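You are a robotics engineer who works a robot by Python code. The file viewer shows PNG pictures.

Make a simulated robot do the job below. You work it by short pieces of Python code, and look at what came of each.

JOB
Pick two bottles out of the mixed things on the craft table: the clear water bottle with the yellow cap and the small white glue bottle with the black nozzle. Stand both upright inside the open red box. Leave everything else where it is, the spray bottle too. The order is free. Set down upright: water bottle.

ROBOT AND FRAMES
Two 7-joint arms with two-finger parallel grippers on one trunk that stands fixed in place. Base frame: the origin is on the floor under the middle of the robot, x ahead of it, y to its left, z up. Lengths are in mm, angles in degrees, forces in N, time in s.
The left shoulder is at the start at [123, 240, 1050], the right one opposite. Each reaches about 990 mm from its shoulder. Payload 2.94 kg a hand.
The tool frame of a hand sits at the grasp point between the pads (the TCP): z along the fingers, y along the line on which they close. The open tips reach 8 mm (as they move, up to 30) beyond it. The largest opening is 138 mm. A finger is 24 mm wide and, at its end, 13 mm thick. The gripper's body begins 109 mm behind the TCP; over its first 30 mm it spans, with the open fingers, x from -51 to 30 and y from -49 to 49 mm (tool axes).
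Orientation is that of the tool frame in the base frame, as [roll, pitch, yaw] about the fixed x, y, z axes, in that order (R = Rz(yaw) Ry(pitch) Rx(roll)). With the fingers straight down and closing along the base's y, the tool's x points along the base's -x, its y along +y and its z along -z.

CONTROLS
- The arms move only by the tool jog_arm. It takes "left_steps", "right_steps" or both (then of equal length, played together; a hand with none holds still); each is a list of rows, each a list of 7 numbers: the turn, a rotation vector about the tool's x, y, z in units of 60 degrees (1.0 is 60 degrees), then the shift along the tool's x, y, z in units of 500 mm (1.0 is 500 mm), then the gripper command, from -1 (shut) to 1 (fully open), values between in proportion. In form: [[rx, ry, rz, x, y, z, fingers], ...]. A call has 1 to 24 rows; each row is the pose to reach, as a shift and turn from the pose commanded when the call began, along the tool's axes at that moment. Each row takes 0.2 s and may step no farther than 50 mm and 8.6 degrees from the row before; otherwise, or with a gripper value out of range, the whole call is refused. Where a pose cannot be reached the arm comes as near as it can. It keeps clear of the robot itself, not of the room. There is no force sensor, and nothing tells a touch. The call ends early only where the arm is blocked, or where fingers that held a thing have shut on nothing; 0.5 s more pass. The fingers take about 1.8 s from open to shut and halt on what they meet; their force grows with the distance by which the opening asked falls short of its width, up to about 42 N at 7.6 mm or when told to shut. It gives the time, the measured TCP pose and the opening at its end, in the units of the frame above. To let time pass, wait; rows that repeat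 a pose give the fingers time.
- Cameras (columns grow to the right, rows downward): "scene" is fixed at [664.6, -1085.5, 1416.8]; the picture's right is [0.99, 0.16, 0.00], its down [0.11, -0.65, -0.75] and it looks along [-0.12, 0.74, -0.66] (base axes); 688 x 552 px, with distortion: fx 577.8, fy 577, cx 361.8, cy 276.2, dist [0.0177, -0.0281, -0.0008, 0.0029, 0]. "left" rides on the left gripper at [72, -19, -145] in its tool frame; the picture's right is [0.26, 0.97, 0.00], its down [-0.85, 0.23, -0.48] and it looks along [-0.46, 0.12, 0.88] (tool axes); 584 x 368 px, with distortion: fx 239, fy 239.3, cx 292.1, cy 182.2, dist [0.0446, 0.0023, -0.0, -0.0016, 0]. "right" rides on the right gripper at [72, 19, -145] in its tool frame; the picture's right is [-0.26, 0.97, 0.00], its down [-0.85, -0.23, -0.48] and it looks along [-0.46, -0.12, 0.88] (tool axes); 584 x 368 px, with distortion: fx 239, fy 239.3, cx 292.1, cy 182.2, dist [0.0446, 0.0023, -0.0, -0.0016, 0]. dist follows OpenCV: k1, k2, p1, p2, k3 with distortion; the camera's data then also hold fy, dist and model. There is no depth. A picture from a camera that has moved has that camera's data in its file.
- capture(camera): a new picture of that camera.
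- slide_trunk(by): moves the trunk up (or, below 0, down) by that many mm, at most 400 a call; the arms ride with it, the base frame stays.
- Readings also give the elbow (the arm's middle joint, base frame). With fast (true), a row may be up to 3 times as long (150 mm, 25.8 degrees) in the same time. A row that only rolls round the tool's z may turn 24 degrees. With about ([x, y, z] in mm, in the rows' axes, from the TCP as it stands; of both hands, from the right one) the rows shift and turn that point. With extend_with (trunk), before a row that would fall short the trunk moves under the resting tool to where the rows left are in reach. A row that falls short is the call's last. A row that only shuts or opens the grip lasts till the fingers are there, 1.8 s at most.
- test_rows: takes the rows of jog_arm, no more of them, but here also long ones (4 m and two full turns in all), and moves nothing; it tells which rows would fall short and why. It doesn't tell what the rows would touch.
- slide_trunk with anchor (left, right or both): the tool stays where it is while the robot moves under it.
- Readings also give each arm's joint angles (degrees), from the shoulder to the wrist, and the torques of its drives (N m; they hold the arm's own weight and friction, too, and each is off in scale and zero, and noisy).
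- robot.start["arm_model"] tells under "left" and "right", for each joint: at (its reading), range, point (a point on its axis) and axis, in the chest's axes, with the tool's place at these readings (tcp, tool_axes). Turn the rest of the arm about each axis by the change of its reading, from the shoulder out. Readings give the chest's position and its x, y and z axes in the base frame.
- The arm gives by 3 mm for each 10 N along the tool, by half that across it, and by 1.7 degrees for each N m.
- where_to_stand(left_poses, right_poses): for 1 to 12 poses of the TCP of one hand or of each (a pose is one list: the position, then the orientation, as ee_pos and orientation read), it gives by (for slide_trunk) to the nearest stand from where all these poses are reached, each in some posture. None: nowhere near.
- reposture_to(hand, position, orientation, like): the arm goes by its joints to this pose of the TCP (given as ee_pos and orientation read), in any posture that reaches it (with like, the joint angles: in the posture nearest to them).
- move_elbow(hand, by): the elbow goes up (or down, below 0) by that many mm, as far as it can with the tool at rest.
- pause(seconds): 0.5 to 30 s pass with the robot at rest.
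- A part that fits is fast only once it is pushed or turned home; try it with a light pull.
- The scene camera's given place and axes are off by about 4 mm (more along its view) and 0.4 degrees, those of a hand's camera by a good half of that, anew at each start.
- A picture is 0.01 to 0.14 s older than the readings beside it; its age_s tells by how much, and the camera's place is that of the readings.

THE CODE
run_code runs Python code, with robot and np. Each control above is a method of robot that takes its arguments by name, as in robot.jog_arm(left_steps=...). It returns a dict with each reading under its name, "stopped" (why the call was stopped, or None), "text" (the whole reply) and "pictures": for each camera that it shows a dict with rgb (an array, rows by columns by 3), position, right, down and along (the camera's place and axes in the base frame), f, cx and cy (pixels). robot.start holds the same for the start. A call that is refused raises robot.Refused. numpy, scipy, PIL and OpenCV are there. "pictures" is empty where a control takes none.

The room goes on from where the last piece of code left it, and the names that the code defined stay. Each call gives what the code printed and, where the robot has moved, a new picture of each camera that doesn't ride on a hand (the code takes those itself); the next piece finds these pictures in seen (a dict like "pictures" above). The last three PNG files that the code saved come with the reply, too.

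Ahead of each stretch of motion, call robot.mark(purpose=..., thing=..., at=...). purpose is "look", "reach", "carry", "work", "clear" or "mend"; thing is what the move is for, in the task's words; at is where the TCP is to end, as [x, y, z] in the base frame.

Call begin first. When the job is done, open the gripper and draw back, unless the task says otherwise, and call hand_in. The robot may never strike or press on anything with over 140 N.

Request:
begin()

```text
The code runs in /workdir/runs/start0.
clock: 0.0
left_ee_pos: [426.4, -71.1, 1036.9]
left_orientation: [180.0, 0.0, 180.0]
left_opening: 138.1
left_joint angles: [113.8, 29.1, -50.8, 92.8, -74.0, 113.1, -85.6]
left_joint torques: [21.0, 5.48, 10.38, -7.54, 0.84, 0.23, -0.6]
left_elbow: [484.6, 240.9, 1150.4]
right_ee_pos: [373.1, -511.4, 1042.1]
right_orientation: [179.9, 0.1, -179.9]
right_opening: 137.9
right_joint angles: [53.3, 144.1, -29.5, 120.3, 138.5, -87.4, 11.9]
right_joint torques: [3.54, 12.21, 7.45, -7.74, -1.13, 0.01, -0.01]
right_elbow: [15.5, -496.6, 1292.1]
trunk travel left (down, up): [-201.0, 533.0]
chest position: [78.6, -0.0, 1030.2]
chest axes: [[0.9765, -0.0001, -0.2157], [0.0002, 1.0, 0.0003], [0.2157, -0.0004, 0.9765]]
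at 0 s; pictures: scene
```

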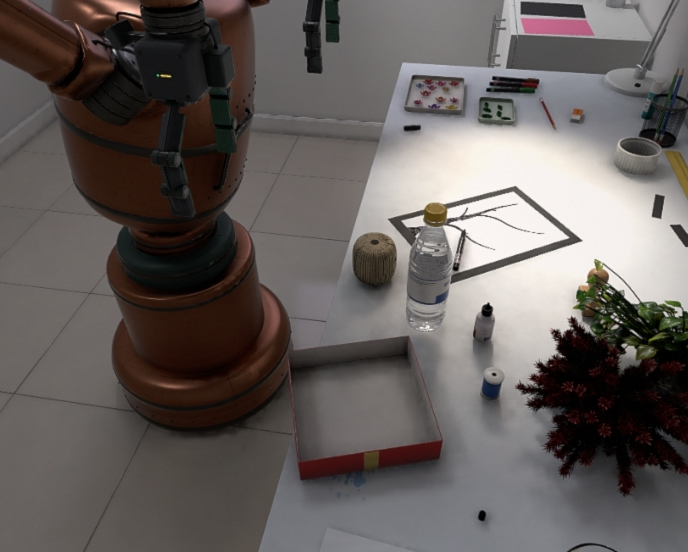

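```python
from PIL import Image
import cv2
print(robot.start.keys())
print(robot.start['arm_model'])
P={}
for c in ['scene','left','right']:
    r=robot.capture(camera=c)
    p=r['pictures'][c]; P[c]=p
    print(c,{k:v for k,v in p.items() if k!='rgb'})
    Image.fromarray(p['rgb']).resize((p['rgb'].shape[1]*2,p['rgb'].shape[0]*2),Image.LANCZOS).save(c+'0.png')
print(r['text'])
```

```text
dict_keys(['stopped', 'text', 'clock', 'left_ee_pos', 'left_orientation', 'left_opening', 'left_joint angles', 'left_joint torques', 'left_elbow', 'right_ee_pos', 'right_orientation', 'right_opening', 'right_joint angles', 'right_joint torques', 'right_elbow', 'trunk travel left (down, up)', 'chest position', 'chest axes', 'pictures', 'arm_model'])
{'left': {'at': [113.76, 29.07, -50.75, 92.85, -73.96, 113.12, -85.62], 'range': [[-66.0, 170.0], [-23.0, 147.0], [-147.0, 147.0], [2.0, 144.0], [-164.0, 164.0], [-115.0, 115.0], [-172.0, 172.0]], 'point': [[19.6, 175.3, 0.0], [39.6, 240.2, 29.3], [140.2, 249.2, 78.5], [371.4, 241.3, 205.6], [382.6, 141.0, 260.8], [282.8, -69.5, 333.4], [294.6, -69.5, 279.7]], 'axis': [[0.0, -0.9554, -0.2952], [-0.4033, -0.2701, 0.8743], [-0.8955, -0.0802, -0.4378], [0.4315, -0.3979, -0.8097], [0.1536, 0.9168, -0.3686], [0.9736, -0.0766, 0.2152], [-0.2158, 0.0004, 0.9764]], 'slides': [False, False, False, False, False, False, False], 'tcp': [338.2, -69.6, 82.4], 'tool_axes': [[-0.9764, 0.0002, -0.2158], [0.0003, 1.0, -0.0004], [0.2158, -0.0004, -0.9764]]}, 'right': {'at': [53.32, 144.15, -29.46, 120.29, 138.52, -87.38, 11.88], 'range': [[-66.0, 170.0], [-23.0, 147.0], [-147.0, 147.0], [2.0, 144.0], [-164.0, 164.0], [-115.0, 115.0], [-172.0, 172.0]], 'point': [[19.6, -174.6, 0.2], [37.1, -245.9, 8.6], [-17.1, -319.7, 73.7], [-117.0, -496.5, 242.3], [-10.2, -494.0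, 285.0], [229.6, -509.8, 327.0], [241.4, -509.8, 273.2]], 'axis': [[-0.0002, -0.9552, 0.2958], [-0.5971, -0.2372, -0.7663], [-0.4825, -0.657, 0.5793], [-0.2644, 0.7398, 0.6188], [0.9644, 0.2058, 0.166], [0.2011, -0.9785, 0.045], [0.2157, -0.0006, -0.9765]], 'slides': [False, False, False, False, False, False, False], 'tcp': [285.0, -509.9, 76.0], 'tool_axes': [[-0.9765, -0.0003, -0.2157], [-0.0001, 1.0, -0.0006], [0.2157, -0.0006, -0.9765]]}}
scene {'position': array([  664.6, -1085.5,  1416.8]), 'right': array([0.987 , 0.1609, 0.    ]), 'down': array([ 0.1061, -0.651 , -0.7516]), 'along': array([-0.1209,  0.7418, -0.6596]), 'f': 577.8, 'cx': 361.8, 'cy': 276.2, 'fy': 577.0, 'dist': array([ 0.0177, -0.0281, -0.0008,  0.0029,  0.    ]), 'model': 'radial', 'age_s': 0.086}
left {'position': array([ 354.5,  -88. , 1182.8]), 'right': array([-2.619e-01,  9.651e-01,  5.000e-04]), 'down': array([0.8496, 0.2303, 0.4745]), 'along': array([ 0.4579,  0.1247, -0.8802]), 'f': 239.0, 'cx': 292.1, 'cy': 182.2, 'fy': 239.3, 'dist': array([ 0.0446,  0.0023, -0.    , -0.0016,  0.    ]), 'model': 'radial', 'age_s': 0.021}
right {'position': array([ 300.9, -491.1, 1187.8]), 'right': array([2.625e-01, 9.649e-01, 2.000e-04]), 'down': array([ 0.8478, -0.2308,  0.4775]), 'along': array([ 0.4608, -0.1253, -0.8786]), 'f': 239.0, 'cx': 292.1, 'cy': 182.2, 'fy': 239.3, 'dist': array([ 0.0446,  0.0023, -0.    , -0.0016,  0.    ]), 'model': 'radial', 'age_s': 0.046}
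taken
at 0 s; pictures: scene0.png, left0.png, right0.png
```

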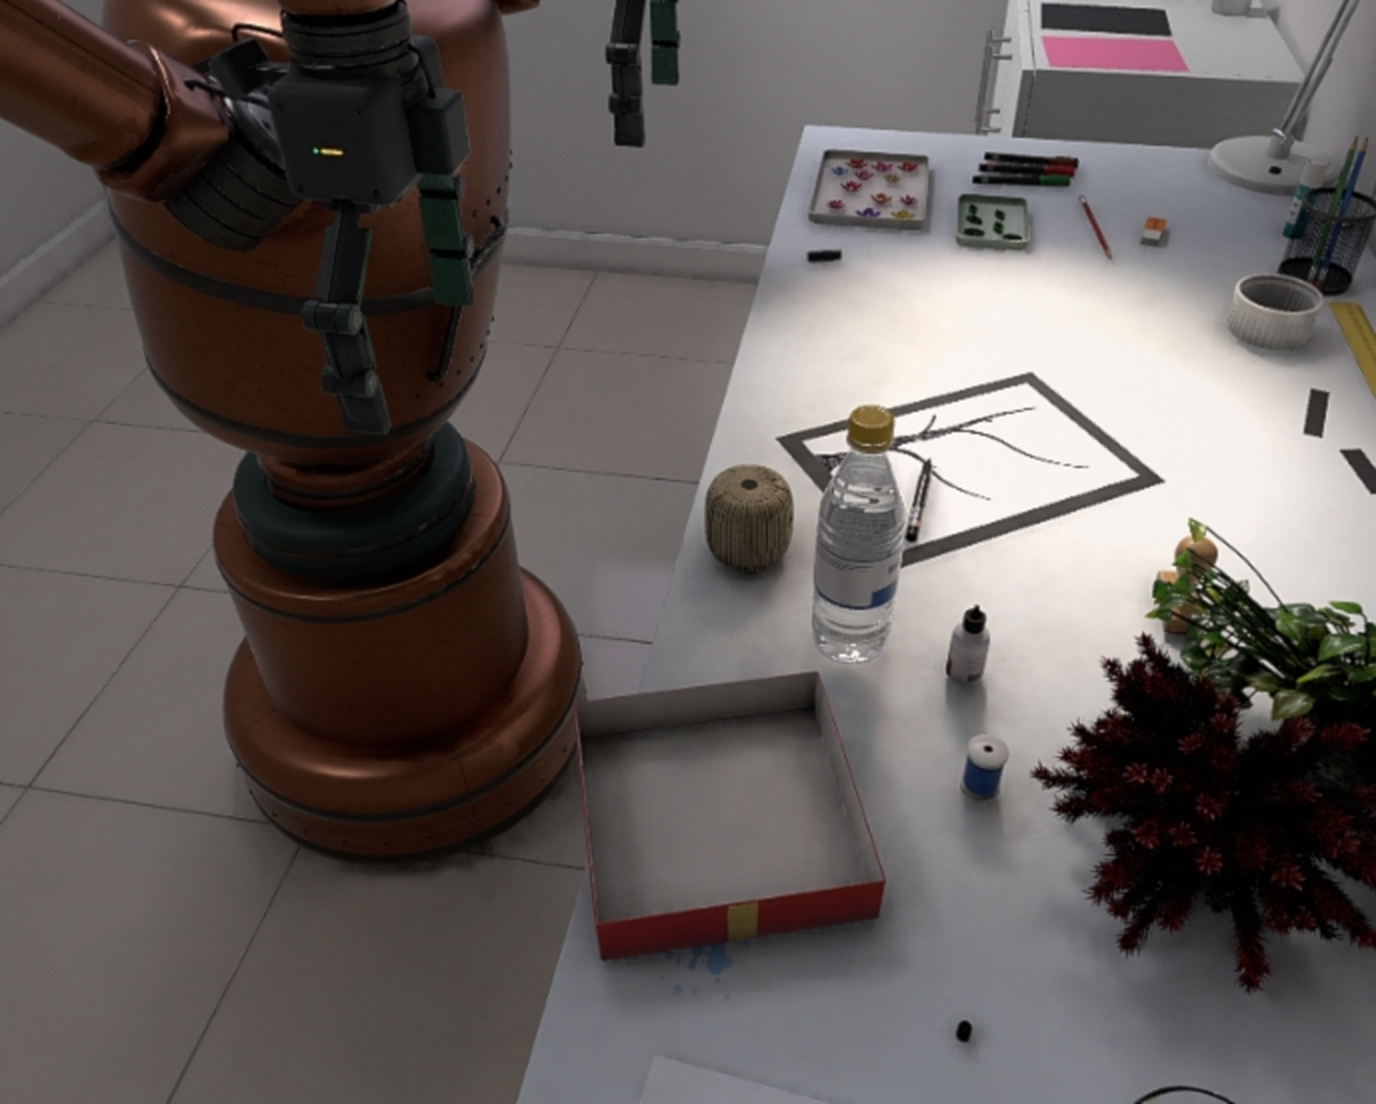

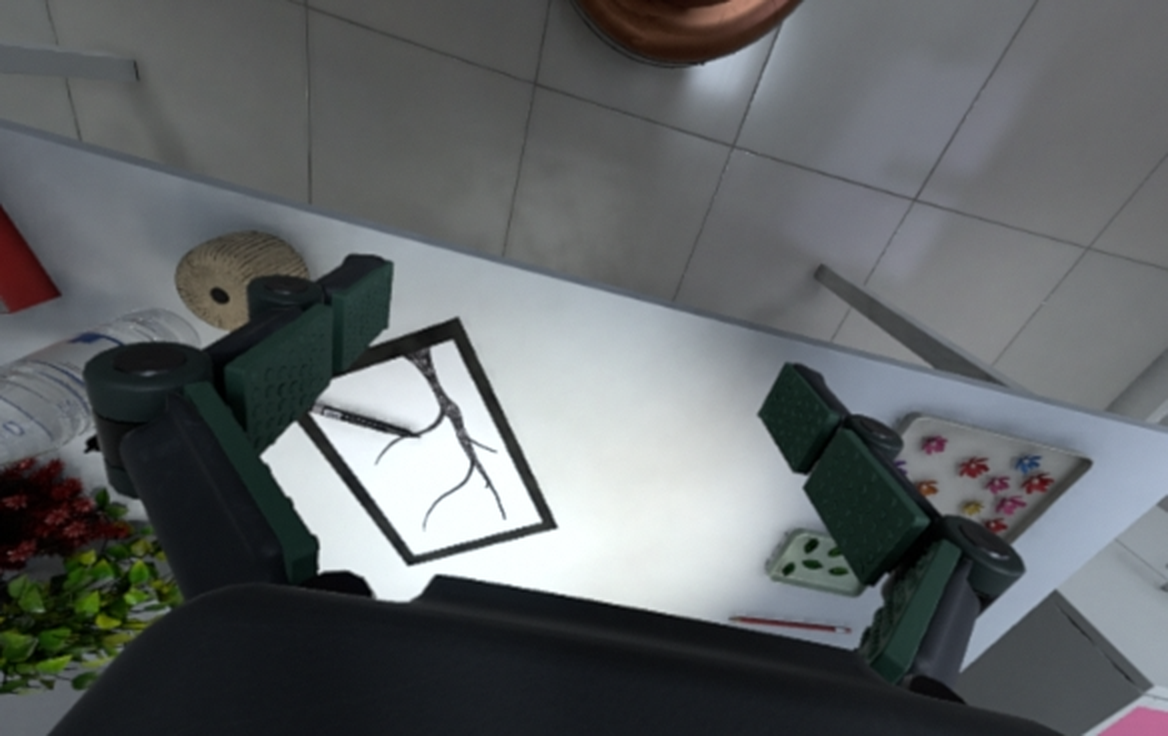

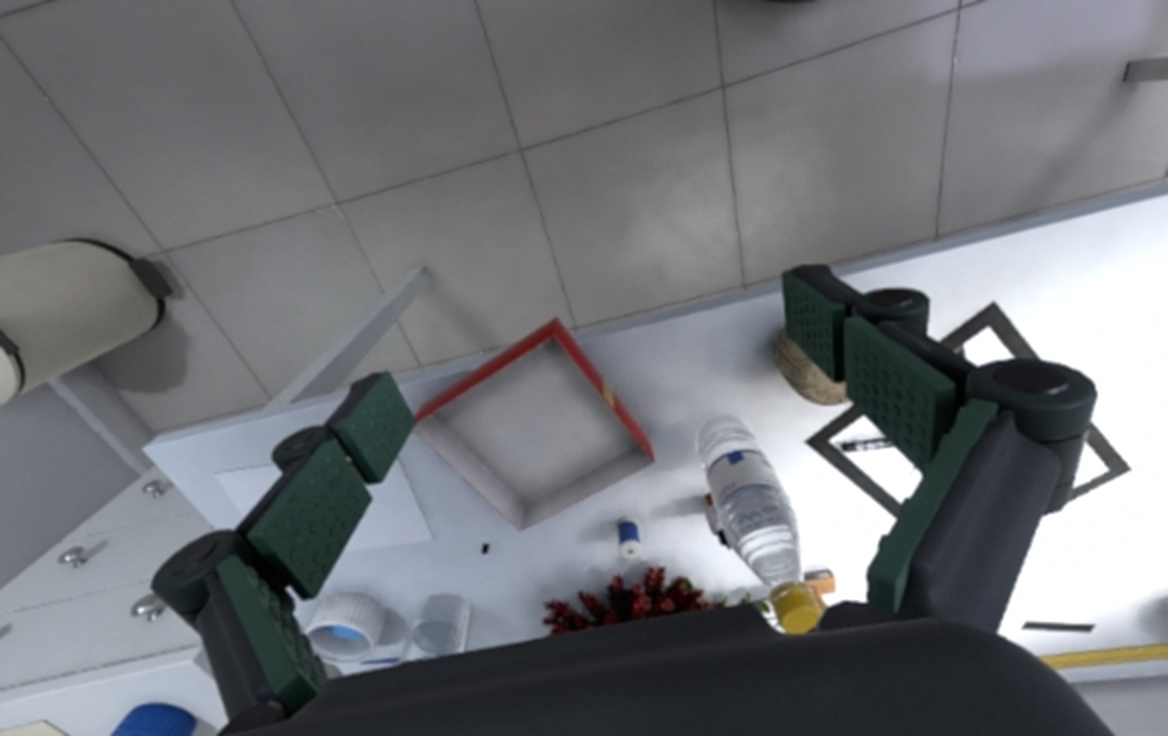

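```python
def ray(p,u,v):
    K=np.array([[p['f'],0,p['cx']],[0,p['fy'],p['cy']],[0,0,1.]])
    x,y=cv2.undistortPoints(np.array([[[u,v]]],float),K,np.array(p['dist'],float))[0,0]
    d=np.array(p['right'])*x+np.array(p['down'])*y+np.array(p['along'])
    return np.array(p['position'],float),d/np.linalg.norm(d)
def onz(p,u,v,z):
    o,d=ray(p,u,v); return o+d*(z-o[2])/d[2]
def proj(p,X):
    X=np.atleast_2d(np.array(X,float))-np.array(p['position'])
    c=np.stack([X@np.array(p['right']),X@np.array(p['down']),X@np.array(p['along'])],1)
    K=np.array([[p['f'],0,p['cx']],[0,p['fy'],p['cy']],[0,0,1.]])
    return cv2.projectPoints(c,np.zeros(3),np.zeros(3),K,np.array(p['dist'],float))[0][:,0]
def tri(*obs):
    A=np.zeros((3,3));b=np.zeros(3);rs=[]
    for p,u,v in obs:
        o,d=ray(p,u,v);M=np.eye(3)-np.outer(d,d);A+=M;b+=M@o;rs.append((o,M))
    X=np.linalg.solve(A,b)
    return X.round(1),[round(float(np.linalg.norm(M@(X-o))),1) for o,M in rs]
def crop(p,x0,y0,x1,y1,s,name,pts=None,gain=1.0,step=10):
    im=p['rgb'][y0:y1,x0:x1]
    im=(255*np.clip(im/255.,0,1)**(1/gain)).astype(np.uint8)
    im=cv2.resize(im,None,fx=s,fy=s,interpolation=cv2.INTER_CUBIC).copy()
    for x in range((x0+step-1)//step*step,x1,step):
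        X=int((x-x0+.5)*s);cv2.line(im,(X,0),(X,8),(255,255,0),1);cv2.putText(im,str(x),(X-12,20),0,.35,(255,255,0),1)
    for y in range((y0+step-1)//step*step,y1,step):
        Y=int((y-y0+.5)*s);cv2.line(im,(0,Y),(8,Y),(255,255,0),1);cv2.putText(im,str(y),(10,Y+4),0,.35,(255,255,0),1)
    if pts is not None:
        for u,v in pts:
            cv2.circle(im,(int(round((u-x0+.5)*s)),int(round((v-y0+.5)*s))),1,(255,0,255),-1)
    Image.fromarray(im).save(name)
crop(P['scene'],380,190,520,360,7,'a.png')
crop(P['scene'],275,320,455,490,6,'b.png')
crop(P['right'],195,140,435,325,5,'c.png')
```

```text
at 0 s; pictures: a.png, b.png, c.png
```

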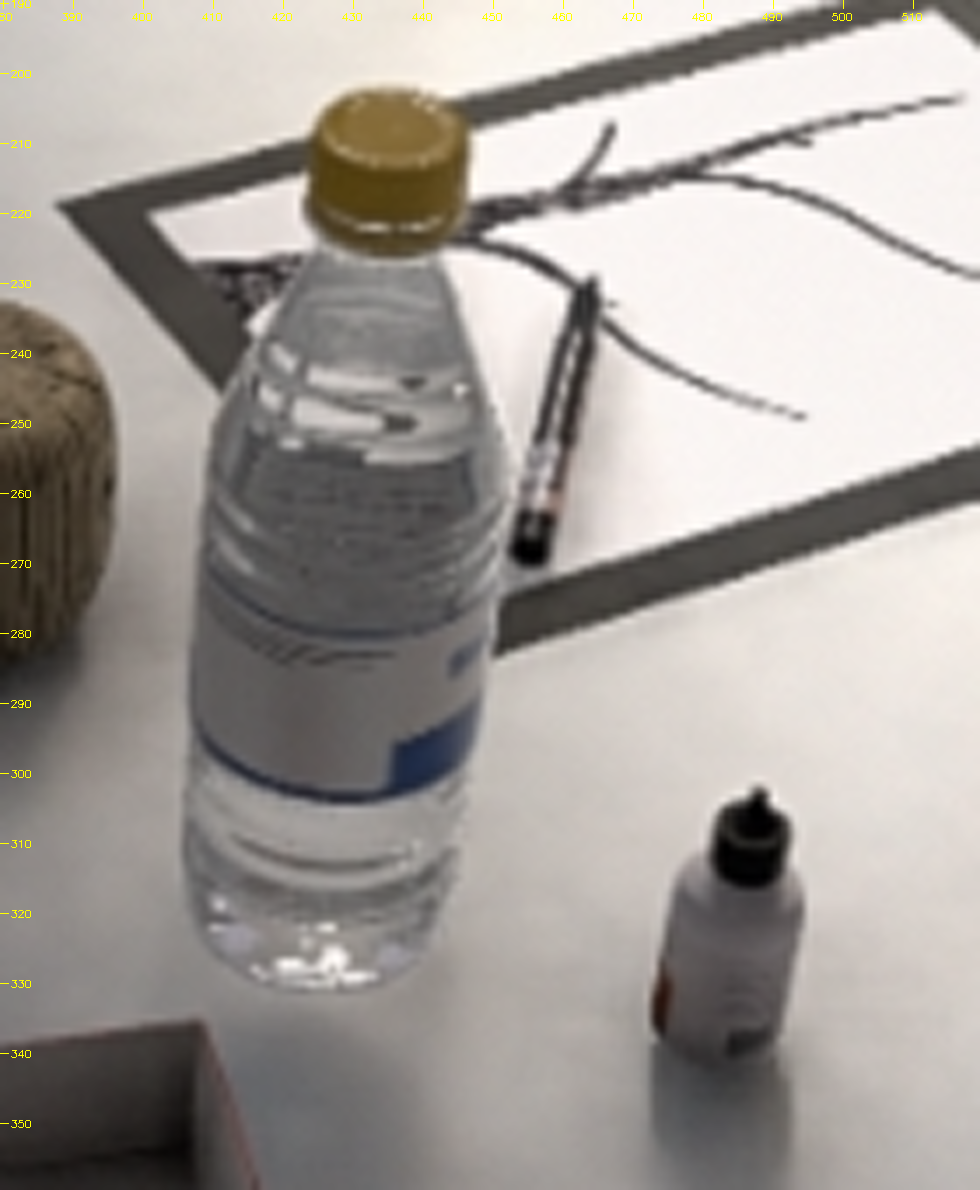

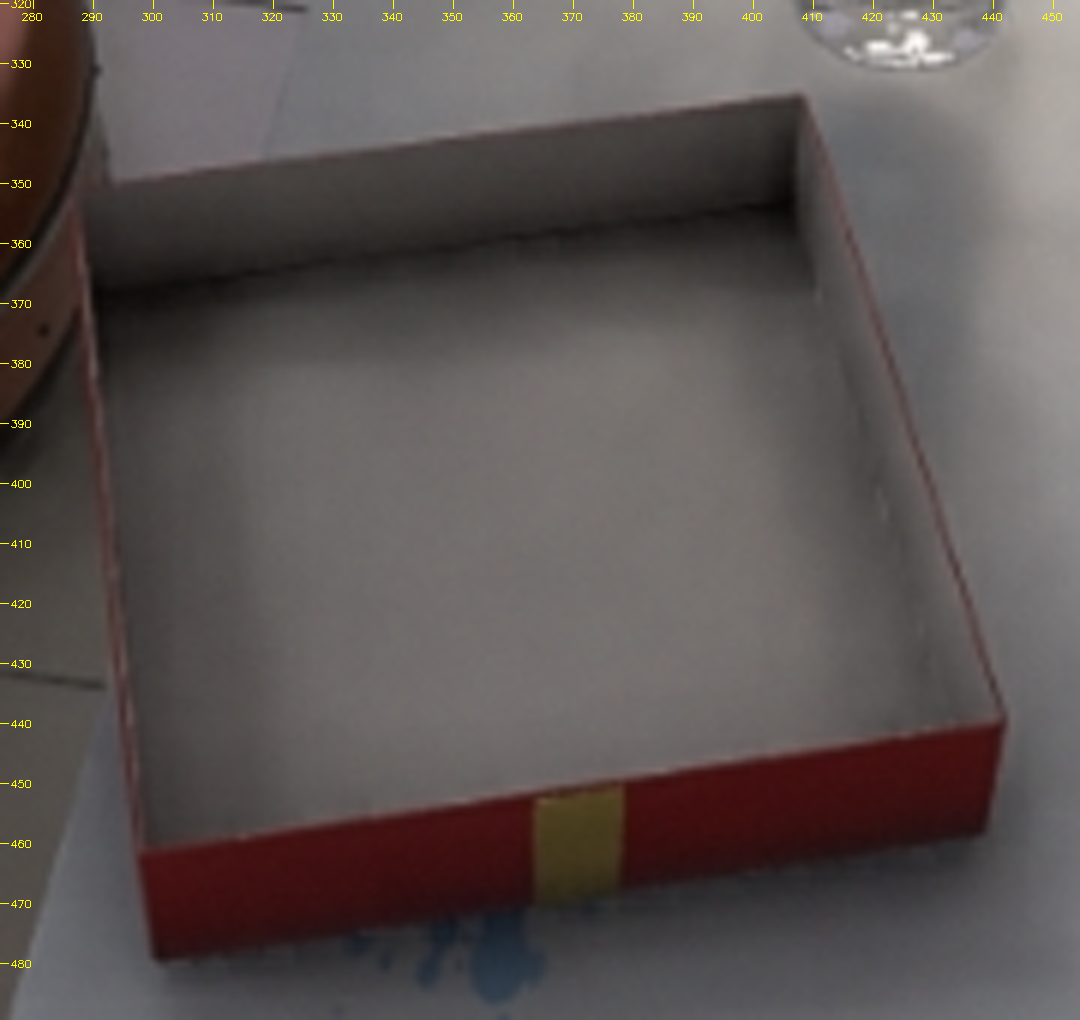

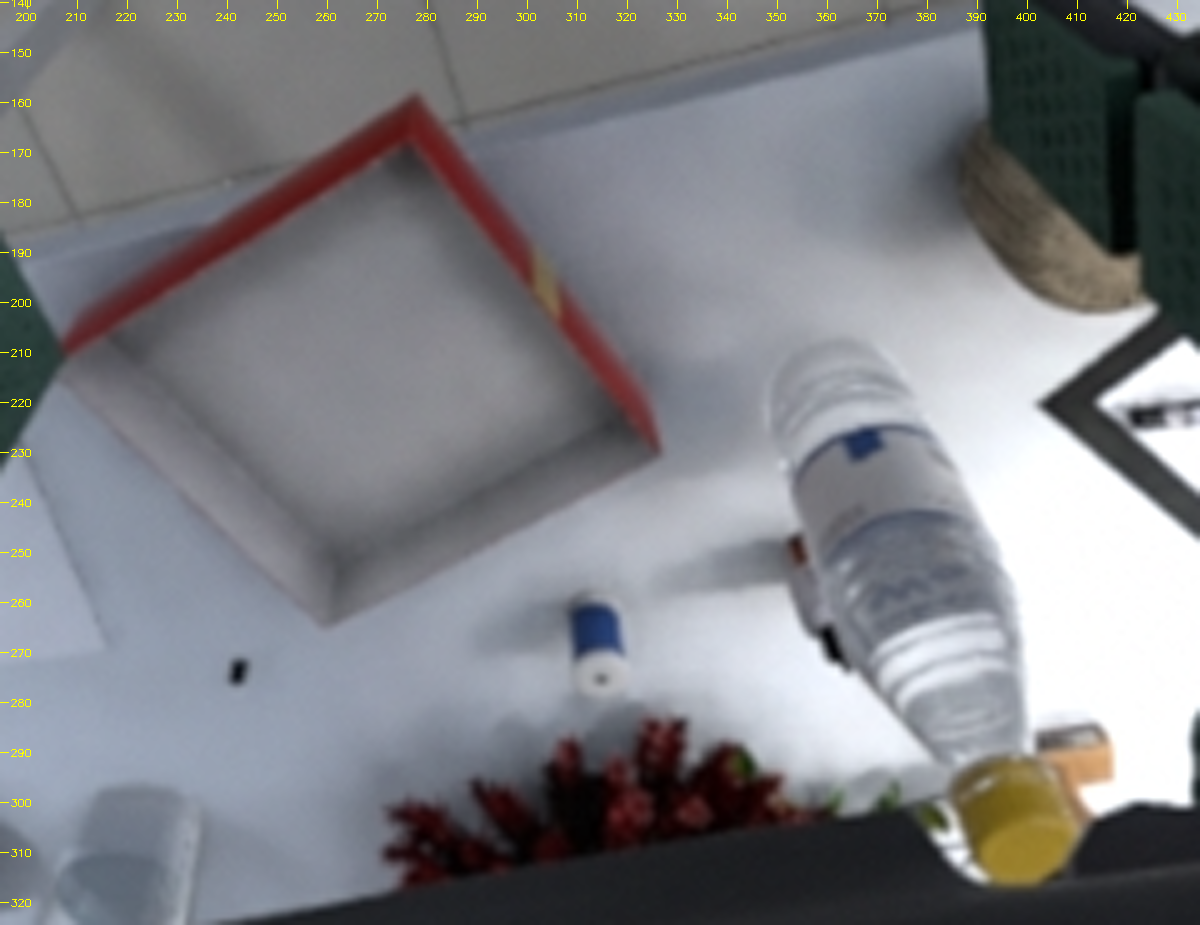

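```python
S,L,R_=P['scene'],P['left'],P['right']
print('A',tri((S,286.5,351.5),(R_,277.5,168)))
print('B',tri((S,408.5,335.3),(R_,326.5,230)))
print('C',tri((S,442,439.3),(R_,260,265)))
print('f1',tri((S,387.8,219),(R_,496.7,151.3),(L,229.3,158.8)))
print('f2',tri((S,582,240.3),(R_,565.3,233.8),(L,204.3,282.3)))
print('f3',tri((S,515.3,185.8),(L,278.3,262.8)))
print('blk',tri((S,482,515.3),(R_,242.3,273.7)))
print('spool',tri((S,493.5,374),(R_,315,275.3)))
print('cap',tri((S,435.5,207.7),(R_,399.5,309)))
print('gluetip',tri((S,488,302.3),(R_,364.5,273)))
print('twine top',tri((S,374.7,241.7),(L,109.7,147.5)))
crop(L,0,90,170,270,6,'a.png')
crop(S,470,240,688,500,4,'b.png',gain=1.6,step=20)
crop(R_,0,230,280,368,4,'c.png',step=20)
```

```text
A (array([ 471.4, -564.7,  796.1]), [0.1, 0.1])
B (array([ 637.8, -506.4,  794.8]), [1.9, 1.9])
C (array([ 696. , -673.3,  795.8]), [1.4, 1.4])
f1 (array([ 565.6, -159.5,  749.2]), [1.2, 3.4, 3.3])
f2 (array([ 867.2, -114.6,  766.8]), [84.8, 118.1, 53.0])
f3 (array([814.6,   1.7, 748.6]), [3.0, 3.0])
blk (array([ 749.7, -743.6,  759.1]), [1.4, 1.4])
spool (array([ 759.7, -559.7,  797. ]), [0.6, 0.6])
cap (array([ 657.9, -427.1,  967.8]), [1.3, 1.3])
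gluetip (array([ 748.1, -449.8,  825.2]), [1.5, 1.5])
twine top (array([ 560.5, -326. ,  820.3]), [2.3, 2.3])
at 0 s; pictures: a.png, b.png, c.png
```

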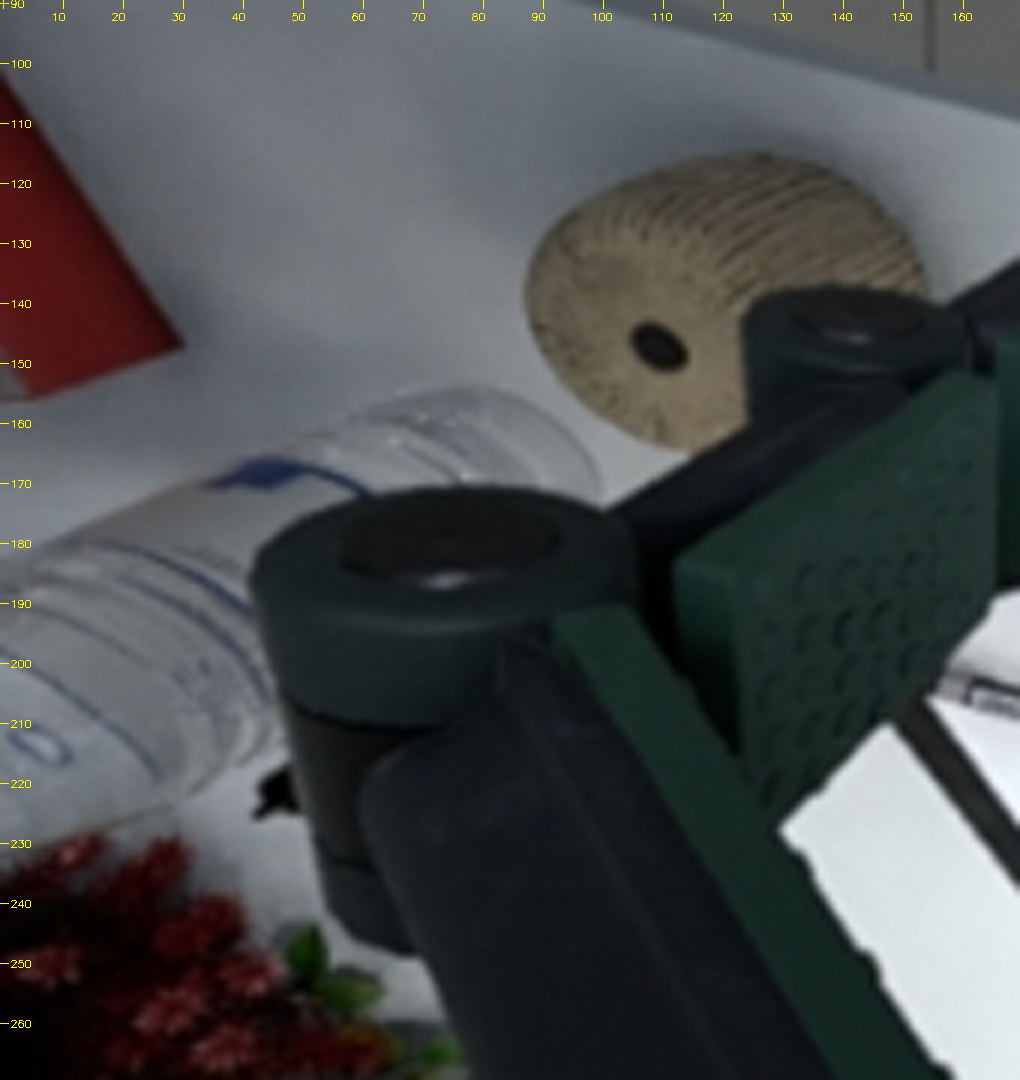

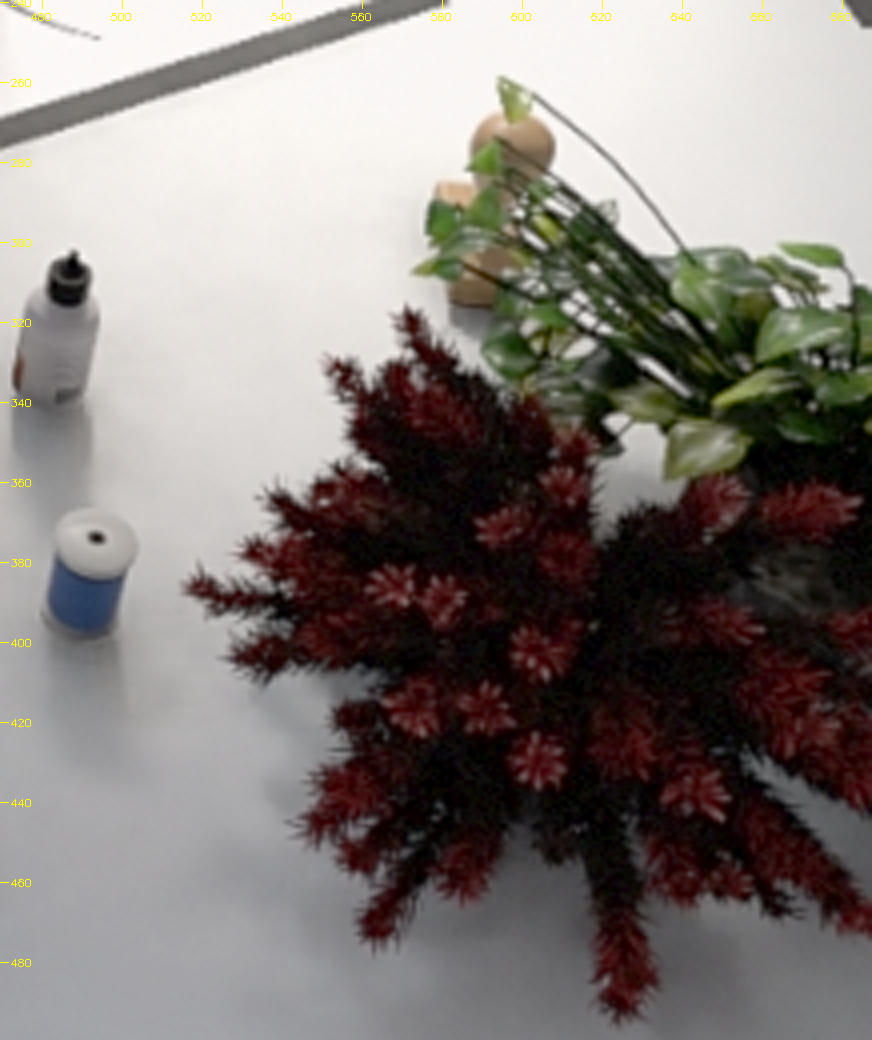

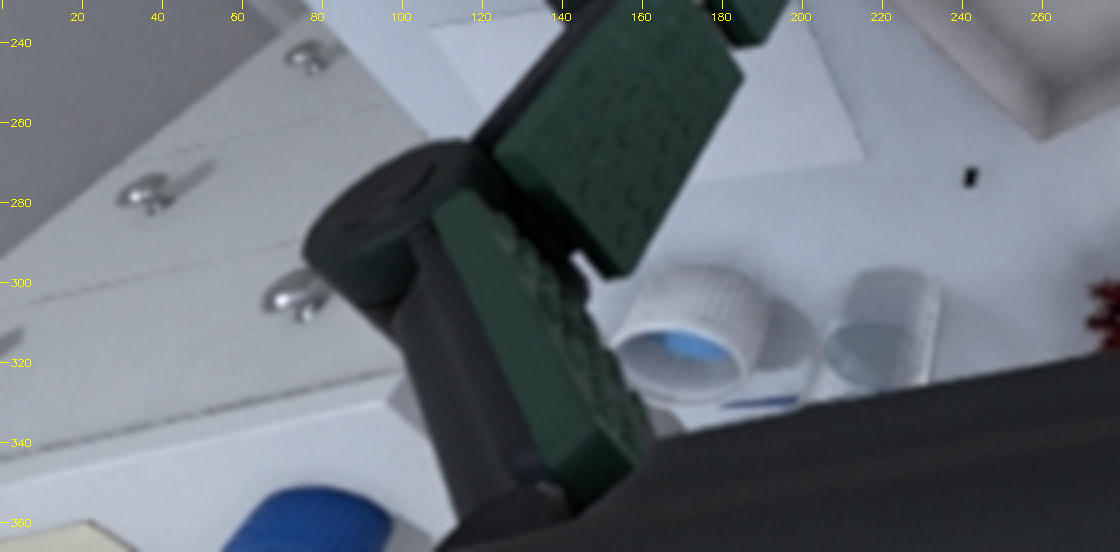

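```python
print('gluetip3',tri((S,488,302.3),(R_,364.5,273),(L,42,225.3)), tri((S,488,302.3),(L,42,225.3)))
print('B3',tri((S,408.5,335.3),(R_,326.5,230),(L,4.5,156)))
print('Bbottom',tri((S,407,353.5),(L,30,147)))
print('D',onz(S,297.5,461.5,795.5),'Dbot',onz(S,300.3,480,750),'Cbot',onz(S,438.7,458.3,750))
print('edge',onz(S,259,552,750),onz(S,402,63,750),onz(S,320,340,750))
st=[(571,317),(552,329),(535,363),(516,384),(526,404),(543,445),(529,377),(573,307),(594,259)]
for s in st:
    for q in [(327,283),(308,287),(290,296),(273,301),(272,310),(340,288),(318,293)]:
        X,e=tri((S,*s),(R_,*q))
        if e[0]<5: print('R',s,q,X,e)
    for q in [(14,229),(28,230),(38,240),(51,244)]:
        X,e=tri((S,*s),(L,*q))
        if e[0]<5: print('L',s,q,X,e)
def ring(c,r,z,n=36):
    t=np.linspace(0,2*np.pi,n,endpoint=False);return np.stack([c[0]+r*np.cos(t),c[1]+r*np.sin(t),np.full(n,z)],1)
W=(658,-427);G=(748,-450)
mod=np.vstack([ring(W,15,967),ring(W,15.5,950),ring(W,32,880),ring(W,32,843),ring(W,32,798),ring(W,30,755),ring(G,16,751),ring(G,16,797),ring(G,8.5,816)])
crop(S,380,190,520,360,7,'a.png',pts=proj(S,mod))
crop(R_,320,190,435,325,7,'b.png',pts=proj(R_,mod))
crop(S,90,0,270,230,5,'c.png',gain=1.8)
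print(robot.where_to_stand(right_poses=[[658,-427,1040,180,0,180],[658,-427,975,180,0,180],[562,-664,1050,180,0,180],[562,-664,975,180,0,180],[748,-450,803,180,0,180],[608,-570,805,180,0,-161]])['text'])
```

```text
gluetip3 (array([ 747.8, -448.7,  822.8]), [2.6, 1.9, 2.9]) (array([ 747.3, -447. ,  822.3]), [2.4, 2.4])
B3 (array([ 637.3, -505.3,  792.4]), [2.8, 2.3, 2.6])
Bbottom (array([ 636.3, -502.5,  750.8]), [2.7, 2.7])
D [ 528.77999296 -730.45713674  795.5       ] Dbot [ 528.48875385 -728.81953691  750.        ] Cbot [ 696.80988162 -670.42717188  750.        ]
edge [ 503.3162151  -822.33013559  750.        ] [504.49542841 643.72312319 750.        ] [ 502.43167179 -494.65498862  750.        ]
L (535, 363) (28, 230) [ 816.8 -517.7  778.8] [4.9, 4.9]
R (516, 384) (308, 287) [ 785.9 -581.8  806. ] [2.7, 2.7]
R (526, 404) (308, 287) [ 805.9 -589.5  784.3] [2.9, 2.9]
R (543, 445) (272, 310) [ 811.6 -679.9  825.8] [0.7, 0.7]
R (529, 377) (327, 283) [ 812.  -540.7  779.8] [1.1, 1.1]
R (529, 377) (318, 293) [ 805.4 -564.8  807.8] [0.9, 0.9]
L (529, 377) (14, 229) [ 812.2 -540.4  778.8] [0.8, 0.8]
L (529, 377) (28, 230) [ 817.6 -528.2  767.5] [3.9, 3.9]
by: 0.0
at 0 s; pictures: scene, a.png, b.png, c.png
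```

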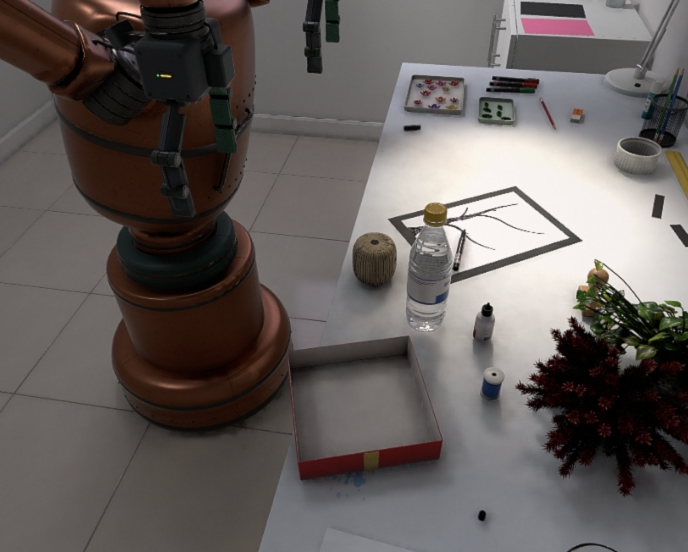

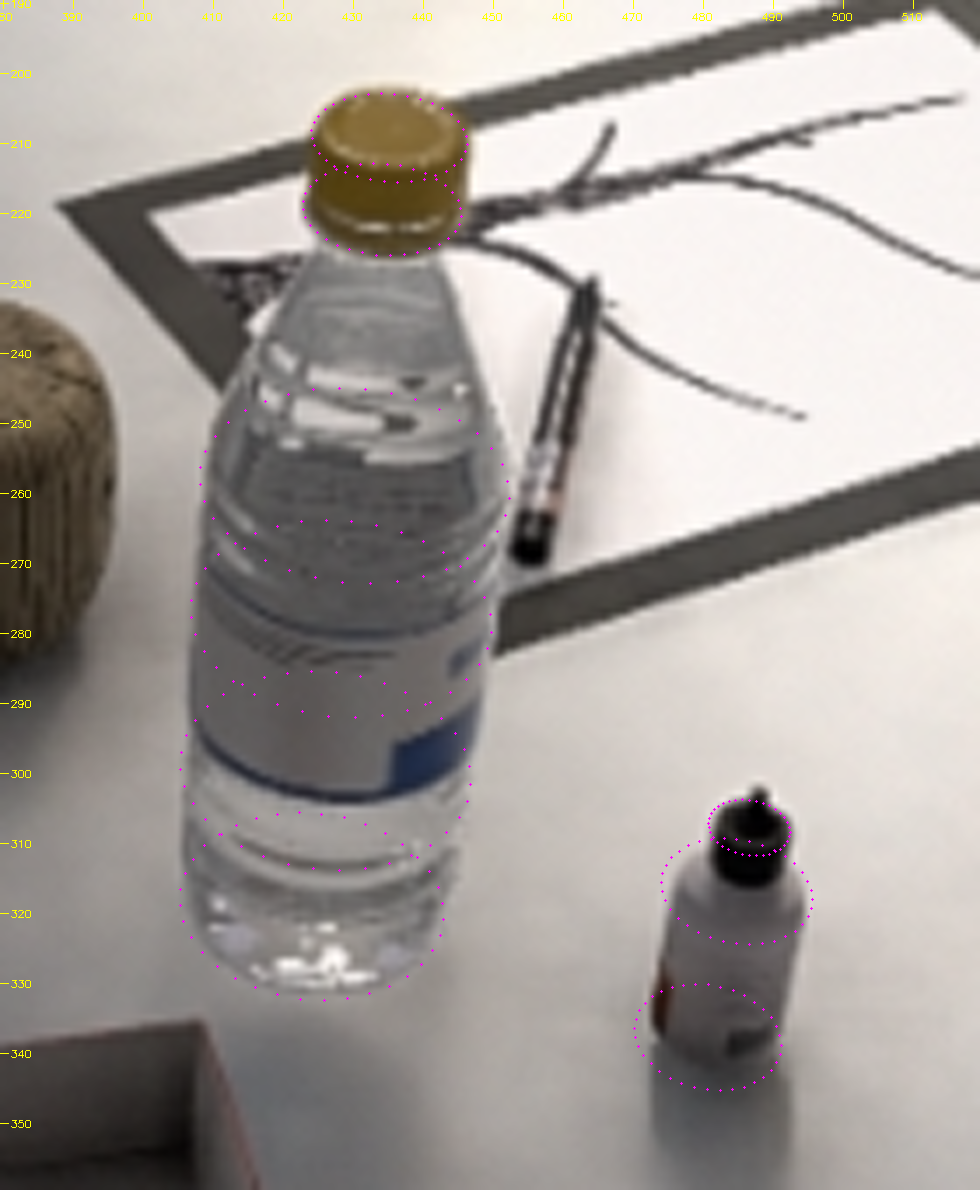

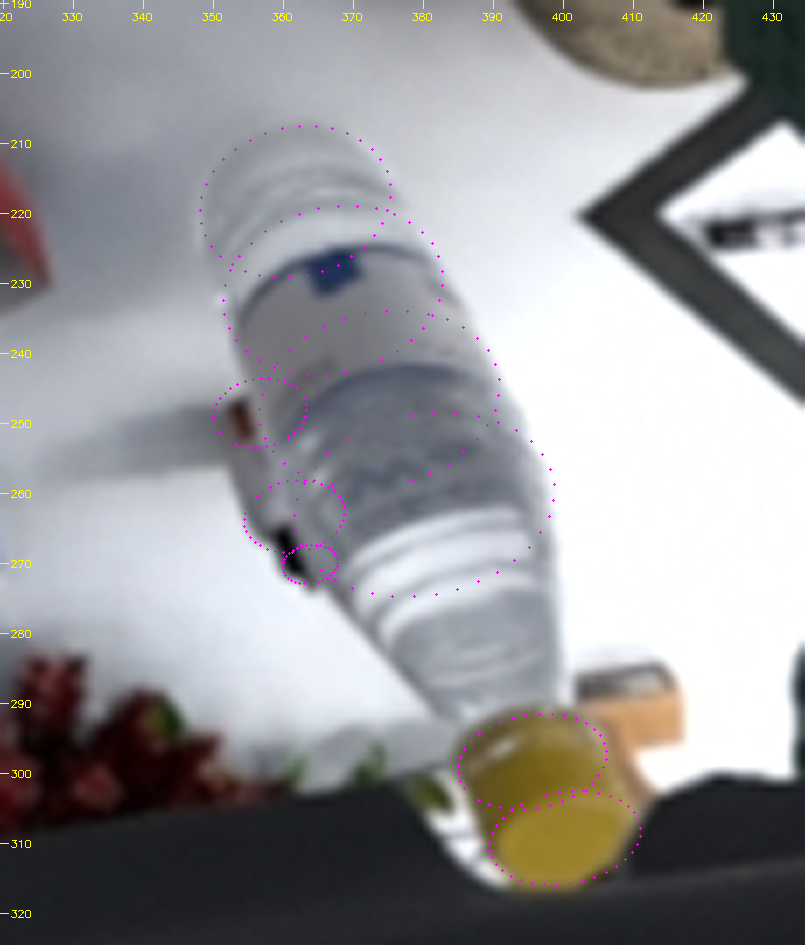

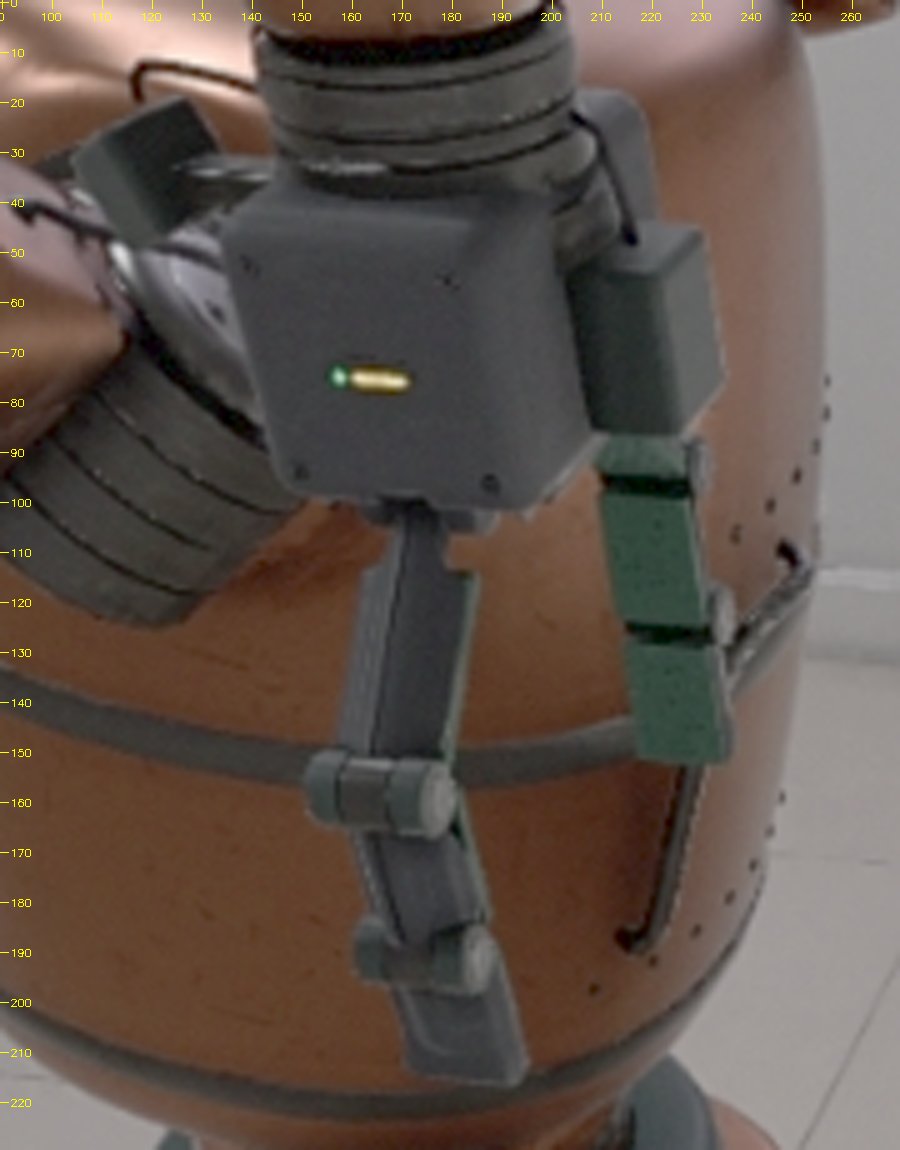

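```python
from scipy.spatial.transform import Rotation as Rot, Slerp
def E(o): return Rot.from_euler('xyz',o,degrees=True)
cmd={'p':np.array(robot.start['right_ee_pos'],float),'R':E(robot.start['right_orientation']),'g':1.0}
def g_of(mm): return float(np.clip(mm/69.-1,-1,1))
def path(pts,rad):
    pts=[np.array(p,float) for p in pts];out=[pts[0]]
    for i in range(1,len(pts)-1):
        a,b,c=pts[i-1:i+2];la=np.linalg.norm(b-a);lc=np.linalg.norm(c-b)
        ra=min(rad,la*(.9 if i==1 else .5));rc=min(rad,lc*(.9 if i==len(pts)-2 else .5))
        p0=b+(a-b)/la*ra;p2=b+(c-b)/lc*rc
        for t in np.linspace(0,1,20): out.append((1-t)**2*p0+2*t*(1-t)*b+t*t*p2)
    out.append(pts[-1]);return np.array(out)
def plan(wps,n,ori=None,g=None,rad=40,gspan=(0,1),rspan=(0,1)):
    pp=path([cmd['p']]+list(wps),rad);s=np.r_[0,np.cumsum(np.linalg.norm(np.diff(pp,axis=0),axis=1))]
    R1=cmd['R'] if ori is None else E(ori);g1=cmd['g'] if g is None else g
    rv=(cmd['R'].inv()*R1).as_rotvec(degrees=True);rows=[]
    for k in range(1,n+1):
        u=.5-.5*np.cos(np.pi*k/n)
        p=np.array([np.interp(u*s[-1],s,pp[:,j]) for j in range(3)])
        ur=np.clip((u-rspan[0])/(rspan[1]-rspan[0]),0,1);ug=np.clip((k/n-gspan[0])/(gspan[1]-gspan[0]),0,1)
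        rows.append([float(x) for x in [*(rv*ur/60),*(cmd['R'].inv().apply(p-cmd['p'])/500),cmd['g']+(g1-cmd['g'])*ug]])
    return rows,{'p':pp[-1],'R':R1,'g':g1}
def rep(r):
    print('stopped',r['stopped'],{k:r[k] for k in ['clock','right_ee_pos','right_orientation','right_opening','right_joint angles','right_joint torques','right_elbow']})
def go(*a,**k):
    global last
    rows,new=plan(*a,**k)
    last=robot.jog_arm(right_steps=rows);rep(last)
    if last['stopped']:
        print(last['text']);new['p']=np.array(last['right_ee_pos'],float);new['R']=E(last['right_orientation'])
    cmd.update(new);return last
def grip(g):
    global last
    last=robot.jog_arm(right_steps=[[0,0,0,0,0,0,g]]);cmd['g']=g;rep(last);return last
def cap(c): return robot.capture(camera=c)['pictures'][c]
rows,_=plan([[658,-426,1020]],11,ori=[180,0,180],g=g_of(66))
t=robot.test_rows(right_steps=rows);print(t['text'])
def longrows(poses):
    return [[*((cmd['R'].inv()*E(p[3:])).as_rotvec(degrees=True)/60),*(cmd['R'].inv().apply(np.array(p[:3])-cmd['p'])/500),0] for p in poses]
t=robot.test_rows(right_steps=[[float(x) for x in r] for r in longrows([[658,-426,1020,180,0,180],[658,-427,975,180,0,180],[658,-427,1050,180,0,180],[562,-664,1050,180,0,180],[562,-664,975,180,0,180],[562,-664,1030,180,0,180],[748,-446,950,180,0,-161],[748,-446,800,180,0,-161],[748,-446,880,180,0,-161],[608,-570,880,180,0,-161],[608,-570,800,180,0,-161]])]);print(t['text'])
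```

```text
every row is in reach
every row is in reach
at 0 s; pictures: scene
```

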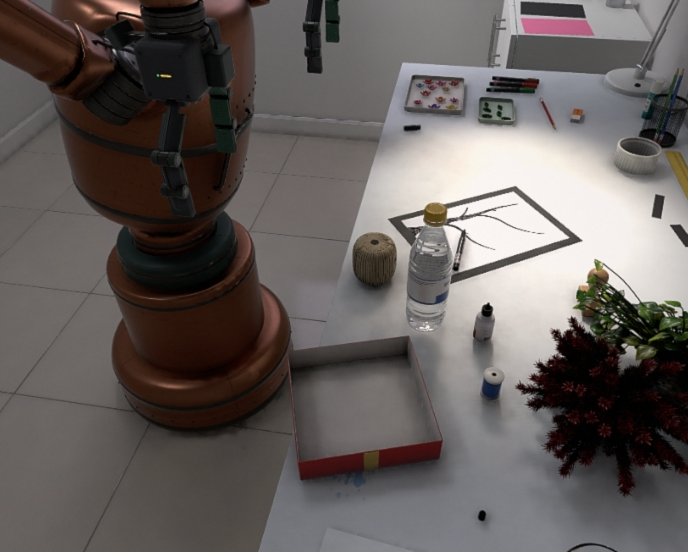

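```python
robot.mark(purpose="reach",thing="clear water bottle with the yellow cap",at=[658,-426,975])
go([[658,-426,1020]],11,ori=[180,0,180],g=g_of(66))
R1=cap('right');S1=cap('scene');L1=cap('left')
crop(R1,0,0,584,368,2,'a.png',step=40)
crop(R1,220,120,380,290,6,'b.png',pts=proj(R1,mod))
crop(S1,370,60,520,250,6,'c.png',gain=1.4)
```

```text
stopped None {'clock': 3.5, 'right_ee_pos': [657.9, -427.1, 1019.6], 'right_orientation': [179.9, 0.1, 180.0], 'right_opening': 65.8, 'right_joint angles': [-36.1, 145.3, 53.6, 74.2, 129.7, -90.0, 19.8], 'right_joint torques': [19.46, 3.98, 8.04, -6.57, -1.02, -0.07, -0.03], 'right_elbow': [299.7, -453.7, 1257.5]}
at 3 s; pictures: scene, a.png, b.png, c.png
```

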